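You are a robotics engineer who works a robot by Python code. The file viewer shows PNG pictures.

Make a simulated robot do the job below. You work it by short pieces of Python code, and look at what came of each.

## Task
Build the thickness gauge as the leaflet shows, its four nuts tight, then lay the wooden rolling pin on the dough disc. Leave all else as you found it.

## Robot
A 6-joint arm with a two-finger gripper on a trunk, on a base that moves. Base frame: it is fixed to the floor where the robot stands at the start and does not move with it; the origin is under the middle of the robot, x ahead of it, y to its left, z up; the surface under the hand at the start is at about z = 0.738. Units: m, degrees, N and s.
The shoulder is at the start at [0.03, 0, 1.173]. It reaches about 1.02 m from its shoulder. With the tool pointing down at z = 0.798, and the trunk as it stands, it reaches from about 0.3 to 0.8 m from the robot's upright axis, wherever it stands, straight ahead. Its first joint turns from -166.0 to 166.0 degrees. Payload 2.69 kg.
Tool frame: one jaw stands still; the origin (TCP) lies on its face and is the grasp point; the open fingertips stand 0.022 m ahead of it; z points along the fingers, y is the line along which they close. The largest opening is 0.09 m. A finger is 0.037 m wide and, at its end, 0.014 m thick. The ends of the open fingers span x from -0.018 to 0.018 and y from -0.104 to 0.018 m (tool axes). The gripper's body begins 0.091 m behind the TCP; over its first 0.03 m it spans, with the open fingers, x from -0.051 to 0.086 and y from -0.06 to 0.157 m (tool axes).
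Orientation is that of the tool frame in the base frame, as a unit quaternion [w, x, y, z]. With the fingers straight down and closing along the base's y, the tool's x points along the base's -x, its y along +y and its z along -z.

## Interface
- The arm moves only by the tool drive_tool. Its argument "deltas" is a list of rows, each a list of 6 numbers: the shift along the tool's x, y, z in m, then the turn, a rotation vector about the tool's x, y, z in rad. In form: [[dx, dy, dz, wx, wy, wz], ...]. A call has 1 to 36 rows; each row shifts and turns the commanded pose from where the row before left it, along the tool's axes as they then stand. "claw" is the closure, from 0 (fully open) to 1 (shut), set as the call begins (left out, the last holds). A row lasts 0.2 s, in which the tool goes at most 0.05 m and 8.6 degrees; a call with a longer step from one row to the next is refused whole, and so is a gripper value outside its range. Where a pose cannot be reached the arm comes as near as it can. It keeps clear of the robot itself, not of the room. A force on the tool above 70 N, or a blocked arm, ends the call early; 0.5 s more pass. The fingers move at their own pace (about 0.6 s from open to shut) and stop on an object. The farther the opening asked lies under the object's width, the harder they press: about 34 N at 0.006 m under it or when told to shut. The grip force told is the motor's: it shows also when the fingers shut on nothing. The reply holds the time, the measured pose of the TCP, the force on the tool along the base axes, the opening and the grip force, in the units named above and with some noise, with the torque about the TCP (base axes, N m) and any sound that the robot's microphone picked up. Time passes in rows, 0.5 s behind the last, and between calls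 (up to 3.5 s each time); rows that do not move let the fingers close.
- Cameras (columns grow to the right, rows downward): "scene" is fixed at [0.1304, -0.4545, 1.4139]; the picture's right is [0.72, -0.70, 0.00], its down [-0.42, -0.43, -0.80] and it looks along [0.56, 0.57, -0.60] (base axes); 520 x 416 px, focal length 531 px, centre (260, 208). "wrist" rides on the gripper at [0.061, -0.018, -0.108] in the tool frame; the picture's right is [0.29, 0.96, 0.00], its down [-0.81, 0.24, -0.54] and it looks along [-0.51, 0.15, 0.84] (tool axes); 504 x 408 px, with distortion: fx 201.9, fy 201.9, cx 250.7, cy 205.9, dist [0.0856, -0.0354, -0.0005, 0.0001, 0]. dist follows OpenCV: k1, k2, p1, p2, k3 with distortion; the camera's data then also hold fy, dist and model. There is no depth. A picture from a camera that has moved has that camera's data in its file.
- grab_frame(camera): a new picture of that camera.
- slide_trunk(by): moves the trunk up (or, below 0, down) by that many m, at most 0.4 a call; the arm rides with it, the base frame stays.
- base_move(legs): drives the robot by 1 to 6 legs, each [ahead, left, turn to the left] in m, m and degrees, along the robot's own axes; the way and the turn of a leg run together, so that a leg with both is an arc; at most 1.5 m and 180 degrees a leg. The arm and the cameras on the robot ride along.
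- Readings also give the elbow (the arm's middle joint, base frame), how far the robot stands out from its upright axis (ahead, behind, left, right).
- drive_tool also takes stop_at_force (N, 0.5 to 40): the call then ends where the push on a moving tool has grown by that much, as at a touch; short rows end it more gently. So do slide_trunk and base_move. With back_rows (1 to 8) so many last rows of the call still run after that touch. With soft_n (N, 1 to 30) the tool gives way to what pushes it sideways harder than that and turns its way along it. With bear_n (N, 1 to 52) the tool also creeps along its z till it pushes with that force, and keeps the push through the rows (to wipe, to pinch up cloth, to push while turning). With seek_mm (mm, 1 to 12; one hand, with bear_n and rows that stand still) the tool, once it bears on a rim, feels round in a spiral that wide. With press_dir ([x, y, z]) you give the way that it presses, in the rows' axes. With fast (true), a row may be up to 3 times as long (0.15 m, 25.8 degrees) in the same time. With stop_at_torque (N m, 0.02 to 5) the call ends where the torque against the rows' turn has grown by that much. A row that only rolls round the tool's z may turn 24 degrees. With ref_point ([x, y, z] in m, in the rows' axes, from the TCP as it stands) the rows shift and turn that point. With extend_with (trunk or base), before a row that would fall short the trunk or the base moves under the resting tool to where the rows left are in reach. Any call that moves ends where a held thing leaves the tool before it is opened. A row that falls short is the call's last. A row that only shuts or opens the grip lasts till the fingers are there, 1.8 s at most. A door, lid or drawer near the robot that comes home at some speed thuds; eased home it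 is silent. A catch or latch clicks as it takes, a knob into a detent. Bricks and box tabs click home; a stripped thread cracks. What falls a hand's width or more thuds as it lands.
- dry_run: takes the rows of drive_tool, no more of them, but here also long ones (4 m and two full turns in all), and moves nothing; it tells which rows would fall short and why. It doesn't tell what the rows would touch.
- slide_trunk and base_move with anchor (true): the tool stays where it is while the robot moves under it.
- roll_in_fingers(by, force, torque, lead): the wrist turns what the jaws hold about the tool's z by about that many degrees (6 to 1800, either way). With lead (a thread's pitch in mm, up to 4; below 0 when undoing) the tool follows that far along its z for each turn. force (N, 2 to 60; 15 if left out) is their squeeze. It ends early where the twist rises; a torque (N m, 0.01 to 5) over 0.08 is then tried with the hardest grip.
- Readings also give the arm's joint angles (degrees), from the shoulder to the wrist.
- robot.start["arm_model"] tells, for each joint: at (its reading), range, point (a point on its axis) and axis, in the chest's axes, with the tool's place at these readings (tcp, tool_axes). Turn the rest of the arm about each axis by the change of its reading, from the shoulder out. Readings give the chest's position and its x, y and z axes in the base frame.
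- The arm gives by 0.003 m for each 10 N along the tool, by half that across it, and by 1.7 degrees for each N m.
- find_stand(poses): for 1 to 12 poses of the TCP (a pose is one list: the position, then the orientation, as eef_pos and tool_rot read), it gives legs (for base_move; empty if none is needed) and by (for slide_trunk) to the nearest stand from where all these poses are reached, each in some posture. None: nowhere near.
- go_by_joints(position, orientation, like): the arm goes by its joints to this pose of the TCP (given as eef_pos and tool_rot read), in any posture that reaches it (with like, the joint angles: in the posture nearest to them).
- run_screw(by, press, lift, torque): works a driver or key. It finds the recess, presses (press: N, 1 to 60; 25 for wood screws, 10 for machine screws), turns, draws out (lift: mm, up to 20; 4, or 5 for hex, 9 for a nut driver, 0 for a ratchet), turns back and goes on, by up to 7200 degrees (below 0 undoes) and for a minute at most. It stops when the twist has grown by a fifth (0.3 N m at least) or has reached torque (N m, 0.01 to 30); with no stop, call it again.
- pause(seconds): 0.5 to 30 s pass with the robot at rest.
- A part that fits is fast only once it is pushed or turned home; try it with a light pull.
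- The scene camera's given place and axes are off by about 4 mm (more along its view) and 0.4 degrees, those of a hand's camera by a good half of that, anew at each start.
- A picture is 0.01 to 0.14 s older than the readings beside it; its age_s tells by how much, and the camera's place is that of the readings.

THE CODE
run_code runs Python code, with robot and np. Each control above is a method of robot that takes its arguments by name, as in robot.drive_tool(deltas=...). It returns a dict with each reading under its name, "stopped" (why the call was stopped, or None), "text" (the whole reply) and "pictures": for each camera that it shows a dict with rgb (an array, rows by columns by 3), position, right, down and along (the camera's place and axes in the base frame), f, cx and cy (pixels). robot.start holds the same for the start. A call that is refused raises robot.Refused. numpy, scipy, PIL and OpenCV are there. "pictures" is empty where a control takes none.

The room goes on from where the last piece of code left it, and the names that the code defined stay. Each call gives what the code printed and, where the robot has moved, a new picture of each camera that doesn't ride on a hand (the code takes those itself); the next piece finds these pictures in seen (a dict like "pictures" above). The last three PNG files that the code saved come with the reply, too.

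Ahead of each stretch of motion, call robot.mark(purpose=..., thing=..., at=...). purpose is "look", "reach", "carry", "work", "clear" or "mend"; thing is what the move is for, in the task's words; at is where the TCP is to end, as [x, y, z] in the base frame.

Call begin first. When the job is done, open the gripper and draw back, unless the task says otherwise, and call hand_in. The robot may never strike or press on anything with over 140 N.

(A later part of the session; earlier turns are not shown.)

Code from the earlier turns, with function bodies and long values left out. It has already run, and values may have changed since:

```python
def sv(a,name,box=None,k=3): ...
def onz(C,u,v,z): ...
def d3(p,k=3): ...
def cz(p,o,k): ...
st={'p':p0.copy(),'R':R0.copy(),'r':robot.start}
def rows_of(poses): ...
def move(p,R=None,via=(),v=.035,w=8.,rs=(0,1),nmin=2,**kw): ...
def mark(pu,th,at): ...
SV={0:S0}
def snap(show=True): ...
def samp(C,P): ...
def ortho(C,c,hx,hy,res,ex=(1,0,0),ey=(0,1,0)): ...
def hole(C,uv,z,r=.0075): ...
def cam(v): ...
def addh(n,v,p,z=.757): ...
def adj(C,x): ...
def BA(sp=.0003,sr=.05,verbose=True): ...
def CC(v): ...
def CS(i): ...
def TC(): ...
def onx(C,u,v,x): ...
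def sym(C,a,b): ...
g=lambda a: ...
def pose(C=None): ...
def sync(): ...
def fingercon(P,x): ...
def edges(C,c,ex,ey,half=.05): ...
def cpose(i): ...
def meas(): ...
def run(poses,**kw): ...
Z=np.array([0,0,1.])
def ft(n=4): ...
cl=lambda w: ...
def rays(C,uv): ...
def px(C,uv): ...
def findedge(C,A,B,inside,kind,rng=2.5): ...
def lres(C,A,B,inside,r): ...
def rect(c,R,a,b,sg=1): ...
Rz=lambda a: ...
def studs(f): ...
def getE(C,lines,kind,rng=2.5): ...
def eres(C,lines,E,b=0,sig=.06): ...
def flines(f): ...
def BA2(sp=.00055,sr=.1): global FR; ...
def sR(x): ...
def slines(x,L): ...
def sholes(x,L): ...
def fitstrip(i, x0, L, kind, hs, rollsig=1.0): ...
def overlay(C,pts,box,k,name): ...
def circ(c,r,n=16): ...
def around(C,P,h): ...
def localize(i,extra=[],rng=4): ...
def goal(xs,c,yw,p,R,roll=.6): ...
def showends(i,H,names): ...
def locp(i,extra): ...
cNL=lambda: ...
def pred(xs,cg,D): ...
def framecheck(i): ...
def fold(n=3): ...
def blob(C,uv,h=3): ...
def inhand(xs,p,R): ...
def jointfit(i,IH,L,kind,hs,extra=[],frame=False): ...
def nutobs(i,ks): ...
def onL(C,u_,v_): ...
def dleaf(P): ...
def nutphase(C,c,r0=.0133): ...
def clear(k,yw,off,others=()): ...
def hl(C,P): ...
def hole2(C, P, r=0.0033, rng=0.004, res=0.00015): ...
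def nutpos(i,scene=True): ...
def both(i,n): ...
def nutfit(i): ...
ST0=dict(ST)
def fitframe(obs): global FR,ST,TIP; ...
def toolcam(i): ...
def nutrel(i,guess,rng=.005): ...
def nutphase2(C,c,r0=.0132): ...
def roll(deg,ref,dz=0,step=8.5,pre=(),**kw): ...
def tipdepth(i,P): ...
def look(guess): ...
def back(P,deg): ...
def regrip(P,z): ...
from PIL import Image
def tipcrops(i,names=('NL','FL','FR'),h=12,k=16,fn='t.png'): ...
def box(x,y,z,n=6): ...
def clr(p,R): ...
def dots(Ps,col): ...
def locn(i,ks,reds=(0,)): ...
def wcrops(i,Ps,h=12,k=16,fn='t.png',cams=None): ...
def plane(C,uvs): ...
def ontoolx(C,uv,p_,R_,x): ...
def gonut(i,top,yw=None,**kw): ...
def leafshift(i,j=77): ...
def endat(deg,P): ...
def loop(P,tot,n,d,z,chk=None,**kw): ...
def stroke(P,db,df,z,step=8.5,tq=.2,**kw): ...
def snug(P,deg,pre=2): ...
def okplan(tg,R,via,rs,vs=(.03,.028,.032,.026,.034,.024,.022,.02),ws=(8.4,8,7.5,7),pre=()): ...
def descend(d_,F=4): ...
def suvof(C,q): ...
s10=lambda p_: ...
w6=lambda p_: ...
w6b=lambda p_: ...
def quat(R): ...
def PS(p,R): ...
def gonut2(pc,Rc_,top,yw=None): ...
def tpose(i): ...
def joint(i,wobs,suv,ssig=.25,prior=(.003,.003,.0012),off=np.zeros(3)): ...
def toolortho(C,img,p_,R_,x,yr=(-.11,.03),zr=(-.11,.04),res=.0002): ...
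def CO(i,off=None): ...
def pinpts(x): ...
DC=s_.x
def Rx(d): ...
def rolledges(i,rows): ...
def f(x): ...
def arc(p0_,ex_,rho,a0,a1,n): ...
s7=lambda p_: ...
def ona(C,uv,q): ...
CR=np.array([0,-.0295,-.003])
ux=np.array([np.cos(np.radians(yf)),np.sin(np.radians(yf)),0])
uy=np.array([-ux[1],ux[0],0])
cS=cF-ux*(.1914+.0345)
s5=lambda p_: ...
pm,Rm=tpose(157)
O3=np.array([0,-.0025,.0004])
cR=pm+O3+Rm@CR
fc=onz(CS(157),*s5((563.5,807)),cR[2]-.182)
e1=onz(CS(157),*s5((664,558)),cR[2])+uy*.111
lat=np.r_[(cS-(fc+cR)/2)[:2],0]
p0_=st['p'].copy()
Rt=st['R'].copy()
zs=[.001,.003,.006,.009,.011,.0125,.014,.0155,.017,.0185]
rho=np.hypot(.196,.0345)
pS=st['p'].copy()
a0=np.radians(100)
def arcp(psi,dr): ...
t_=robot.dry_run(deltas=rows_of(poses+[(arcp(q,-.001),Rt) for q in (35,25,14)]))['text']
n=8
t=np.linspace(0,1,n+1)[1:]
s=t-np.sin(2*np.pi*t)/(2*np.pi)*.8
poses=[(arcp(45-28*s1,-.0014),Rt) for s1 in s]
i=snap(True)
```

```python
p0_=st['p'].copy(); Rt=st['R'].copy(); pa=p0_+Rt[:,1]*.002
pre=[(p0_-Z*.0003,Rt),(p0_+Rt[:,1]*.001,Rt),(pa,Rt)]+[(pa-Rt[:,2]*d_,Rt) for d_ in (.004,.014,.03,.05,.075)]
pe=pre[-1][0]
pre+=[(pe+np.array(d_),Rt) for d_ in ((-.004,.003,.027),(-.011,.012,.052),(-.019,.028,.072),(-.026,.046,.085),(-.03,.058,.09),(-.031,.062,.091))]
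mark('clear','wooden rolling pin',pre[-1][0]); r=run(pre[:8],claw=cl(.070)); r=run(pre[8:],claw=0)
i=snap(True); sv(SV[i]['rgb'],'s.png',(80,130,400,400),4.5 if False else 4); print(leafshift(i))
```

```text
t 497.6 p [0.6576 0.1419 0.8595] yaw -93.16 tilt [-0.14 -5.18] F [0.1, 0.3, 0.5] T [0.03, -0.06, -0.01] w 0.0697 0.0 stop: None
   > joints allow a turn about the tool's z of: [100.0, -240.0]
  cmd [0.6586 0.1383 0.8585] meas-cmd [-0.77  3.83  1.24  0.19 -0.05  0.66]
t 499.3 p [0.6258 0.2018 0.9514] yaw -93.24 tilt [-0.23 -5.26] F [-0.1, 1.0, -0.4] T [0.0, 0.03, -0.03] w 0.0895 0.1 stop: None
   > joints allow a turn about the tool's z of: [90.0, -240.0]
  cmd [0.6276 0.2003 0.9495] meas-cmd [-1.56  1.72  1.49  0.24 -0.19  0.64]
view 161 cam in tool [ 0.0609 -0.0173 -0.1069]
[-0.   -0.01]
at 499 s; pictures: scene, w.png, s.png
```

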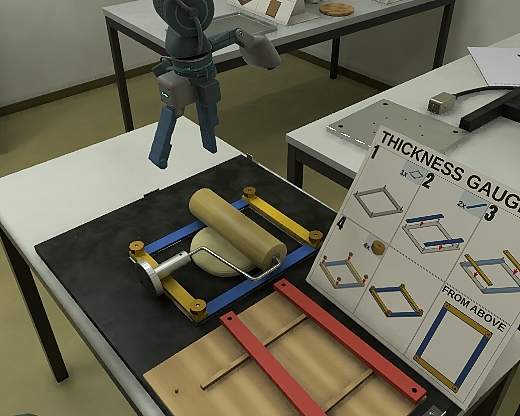

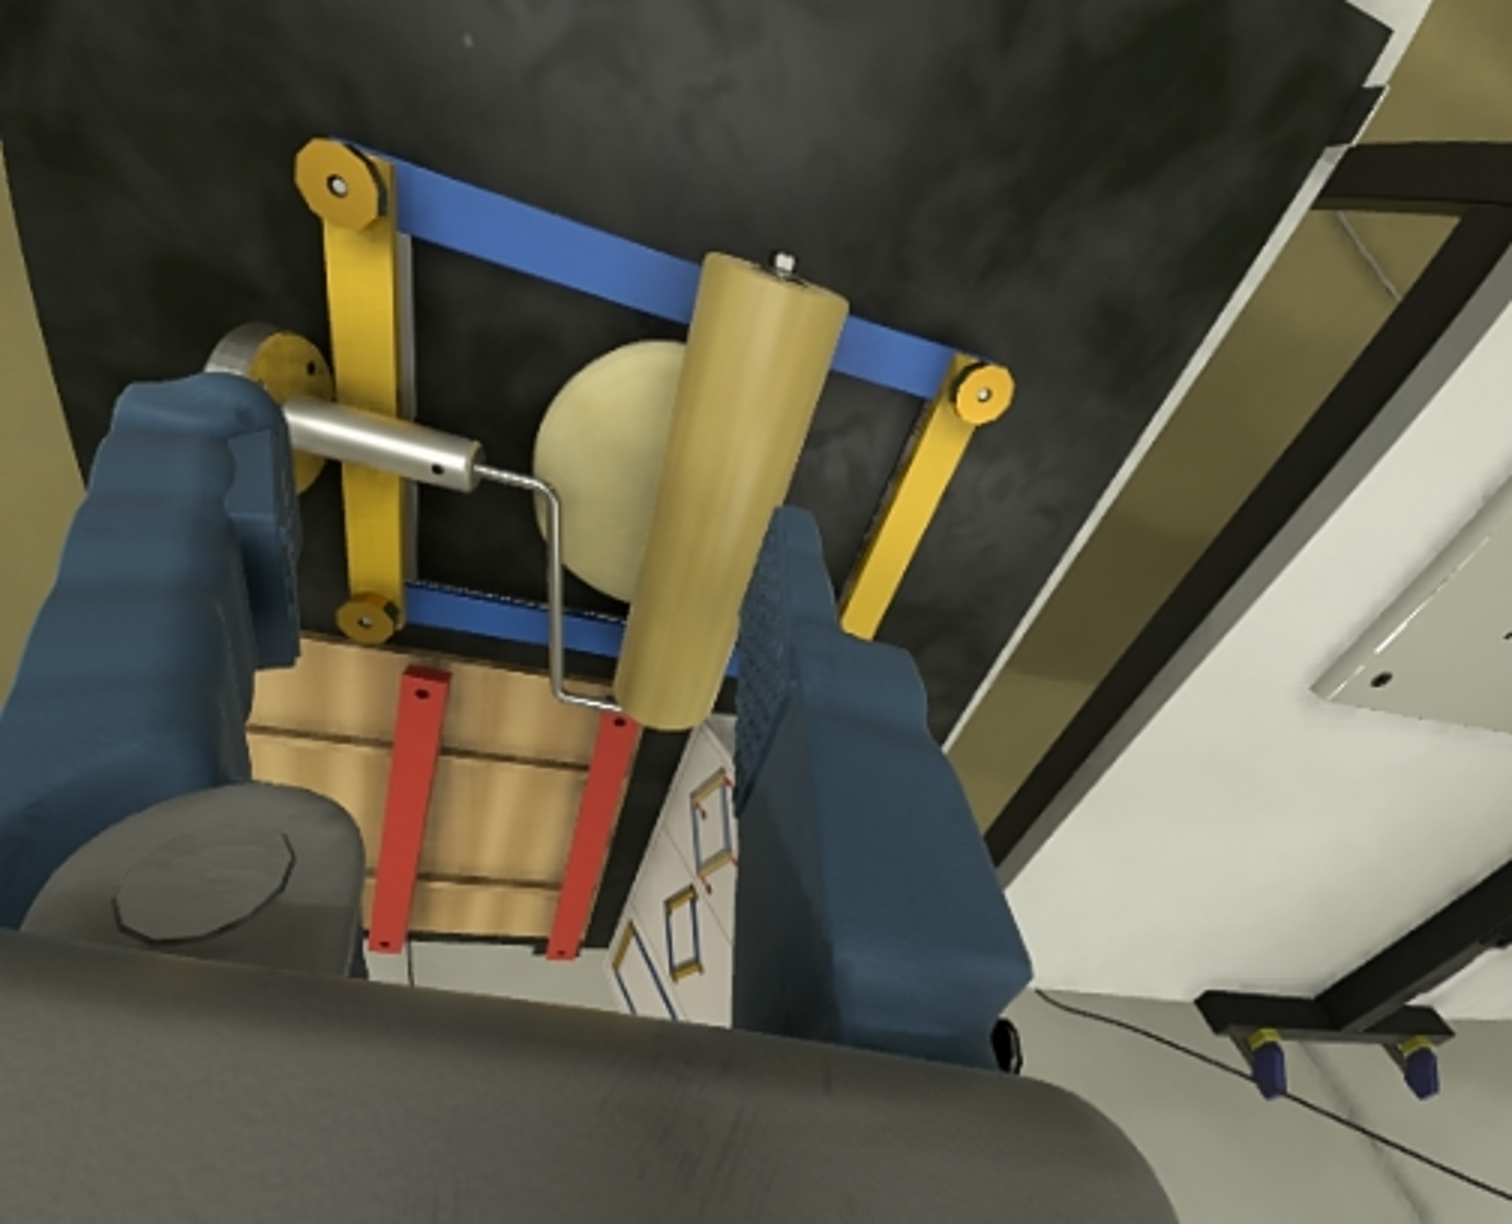

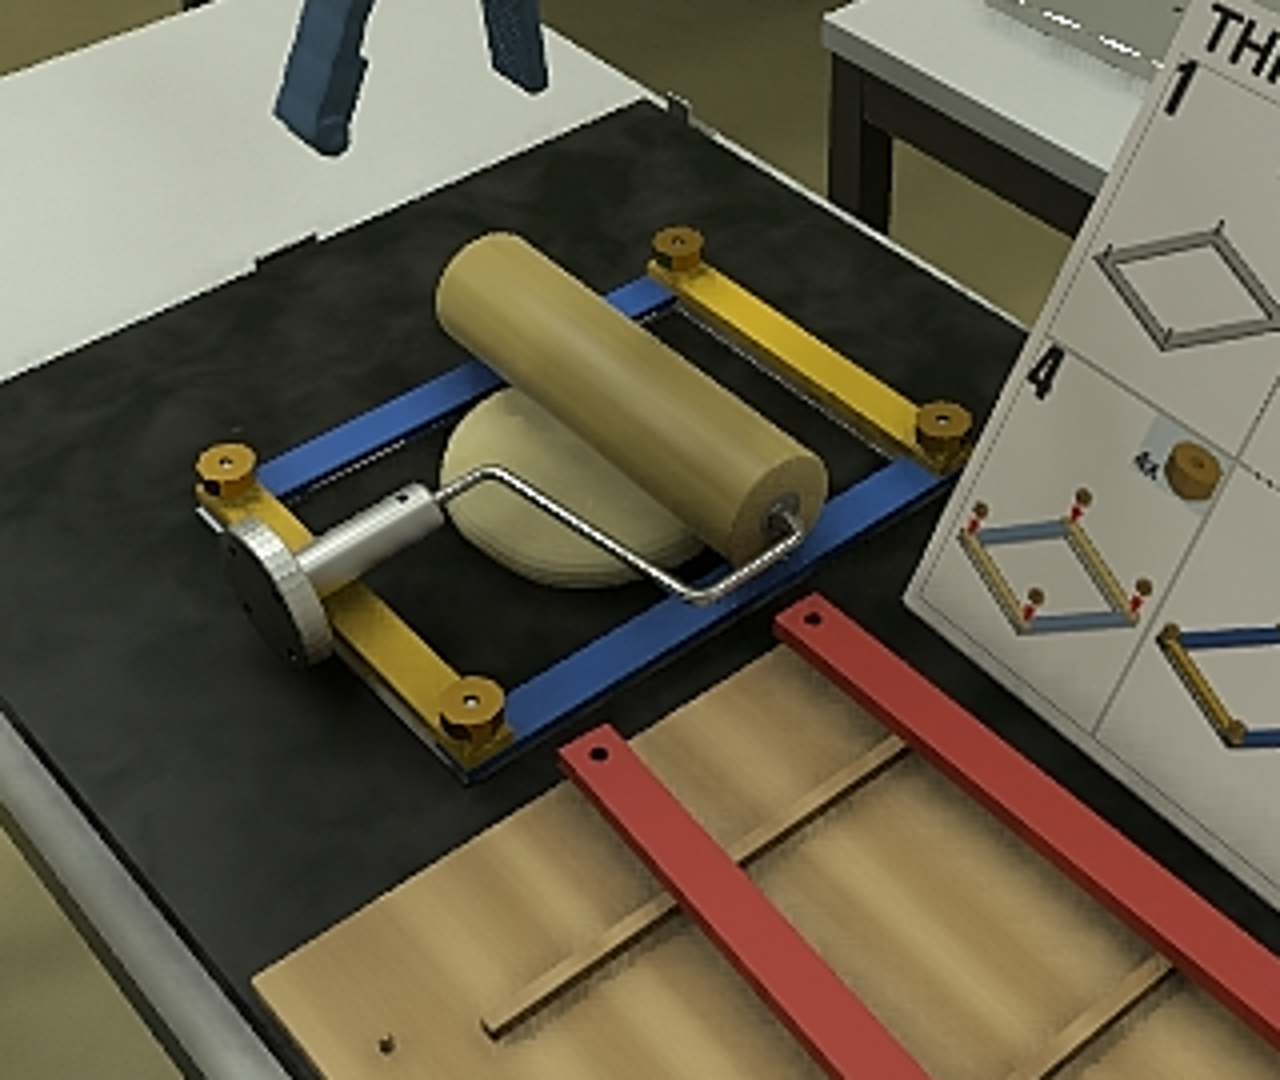

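```python
r=robot.pause(seconds=3); j=snap(False)
d=np.abs(SV[j]['rgb'][180:320,130:300]-SV[i]['rgb'][180:320,130:300]); print(d.mean(),np.percentile(d,99.9))
print('roller centre',onz(CS(j),*cz((780,512),(80,130),4),.7846)+uy*.111,'dough',DC)
print({n:np.round((hole2(CS(j),np.r_[ST0[n][:2],.772])-ST0[n])[:2]*1e3,1) for n in ST0})
A_=robot.start['pictures']['scene']['rgb']
Image.fromarray(np.hstack([np.array(Image.fromarray(np.clip(x,0,255).astype(np.uint8)).resize((780,624),Image.BICUBIC)) for x in (A_,SV[j]['rgb'])])).save('c.png')
sv(np.mean([SV[k]['rgb'] for k in range(152,j+1)],0),'s.png',(295,120,520,416),4)
```

```text
view 162 cam in tool [ 0.0606 -0.0174 -0.107 ]
0.48496148459383753 3.0
roller centre [0.6339 0.1396 0.7846] dough [0.6056 0.1402 0.0694]
{'NR': array([-0.9, -1.6]), 'FR': array([0.2, 1.1]), 'NL': array([-1.6, -0.4]), 'FL': array([-1.6,  0.6])}
at 502 s; pictures: scene, c.png, s.png
```

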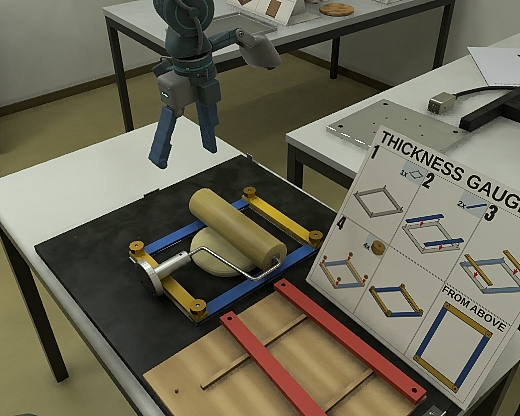

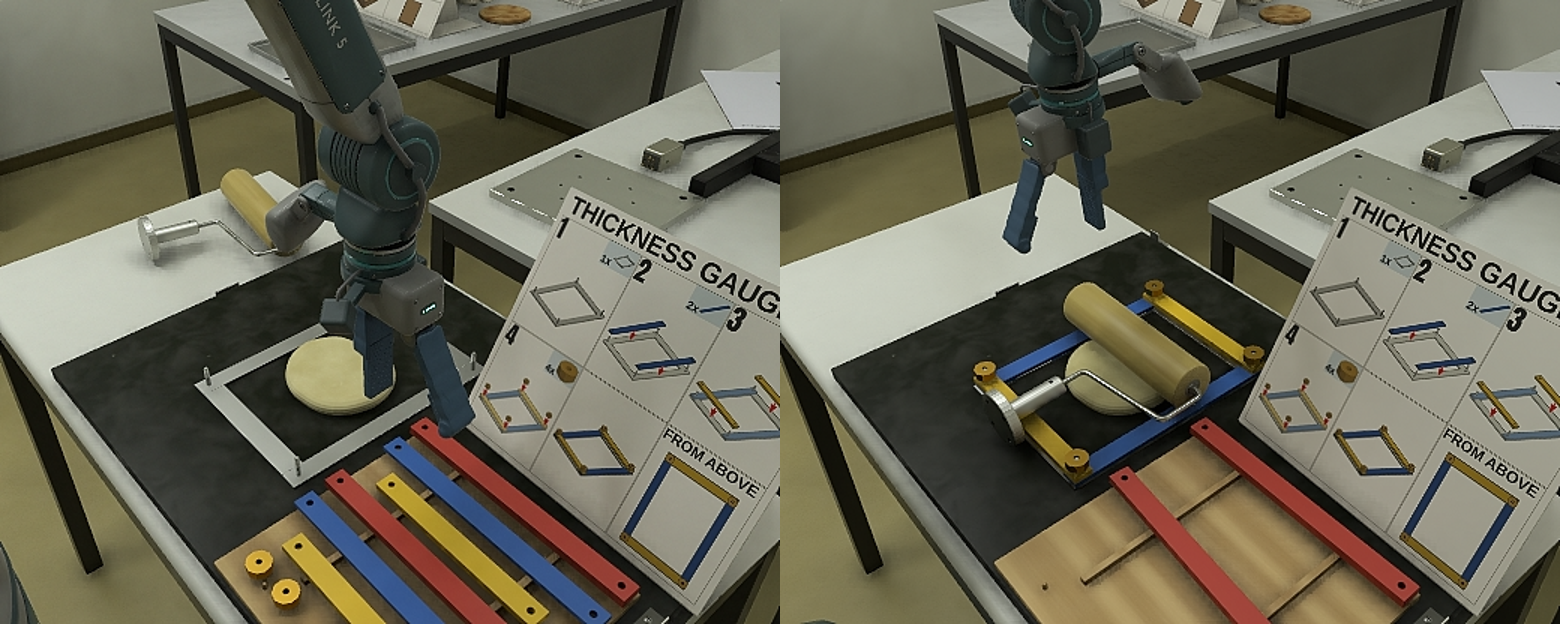

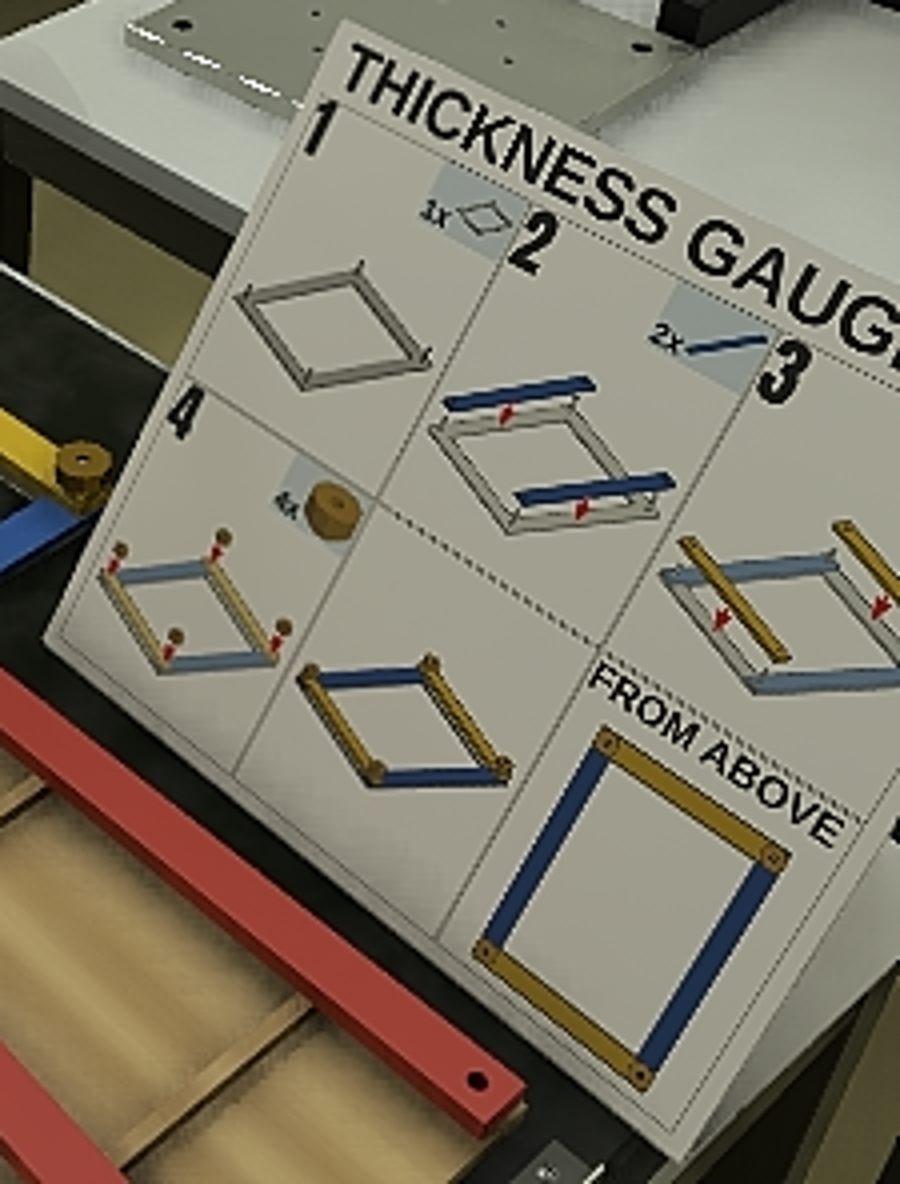

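Request:
hand_in()

```text
Handed in.
```

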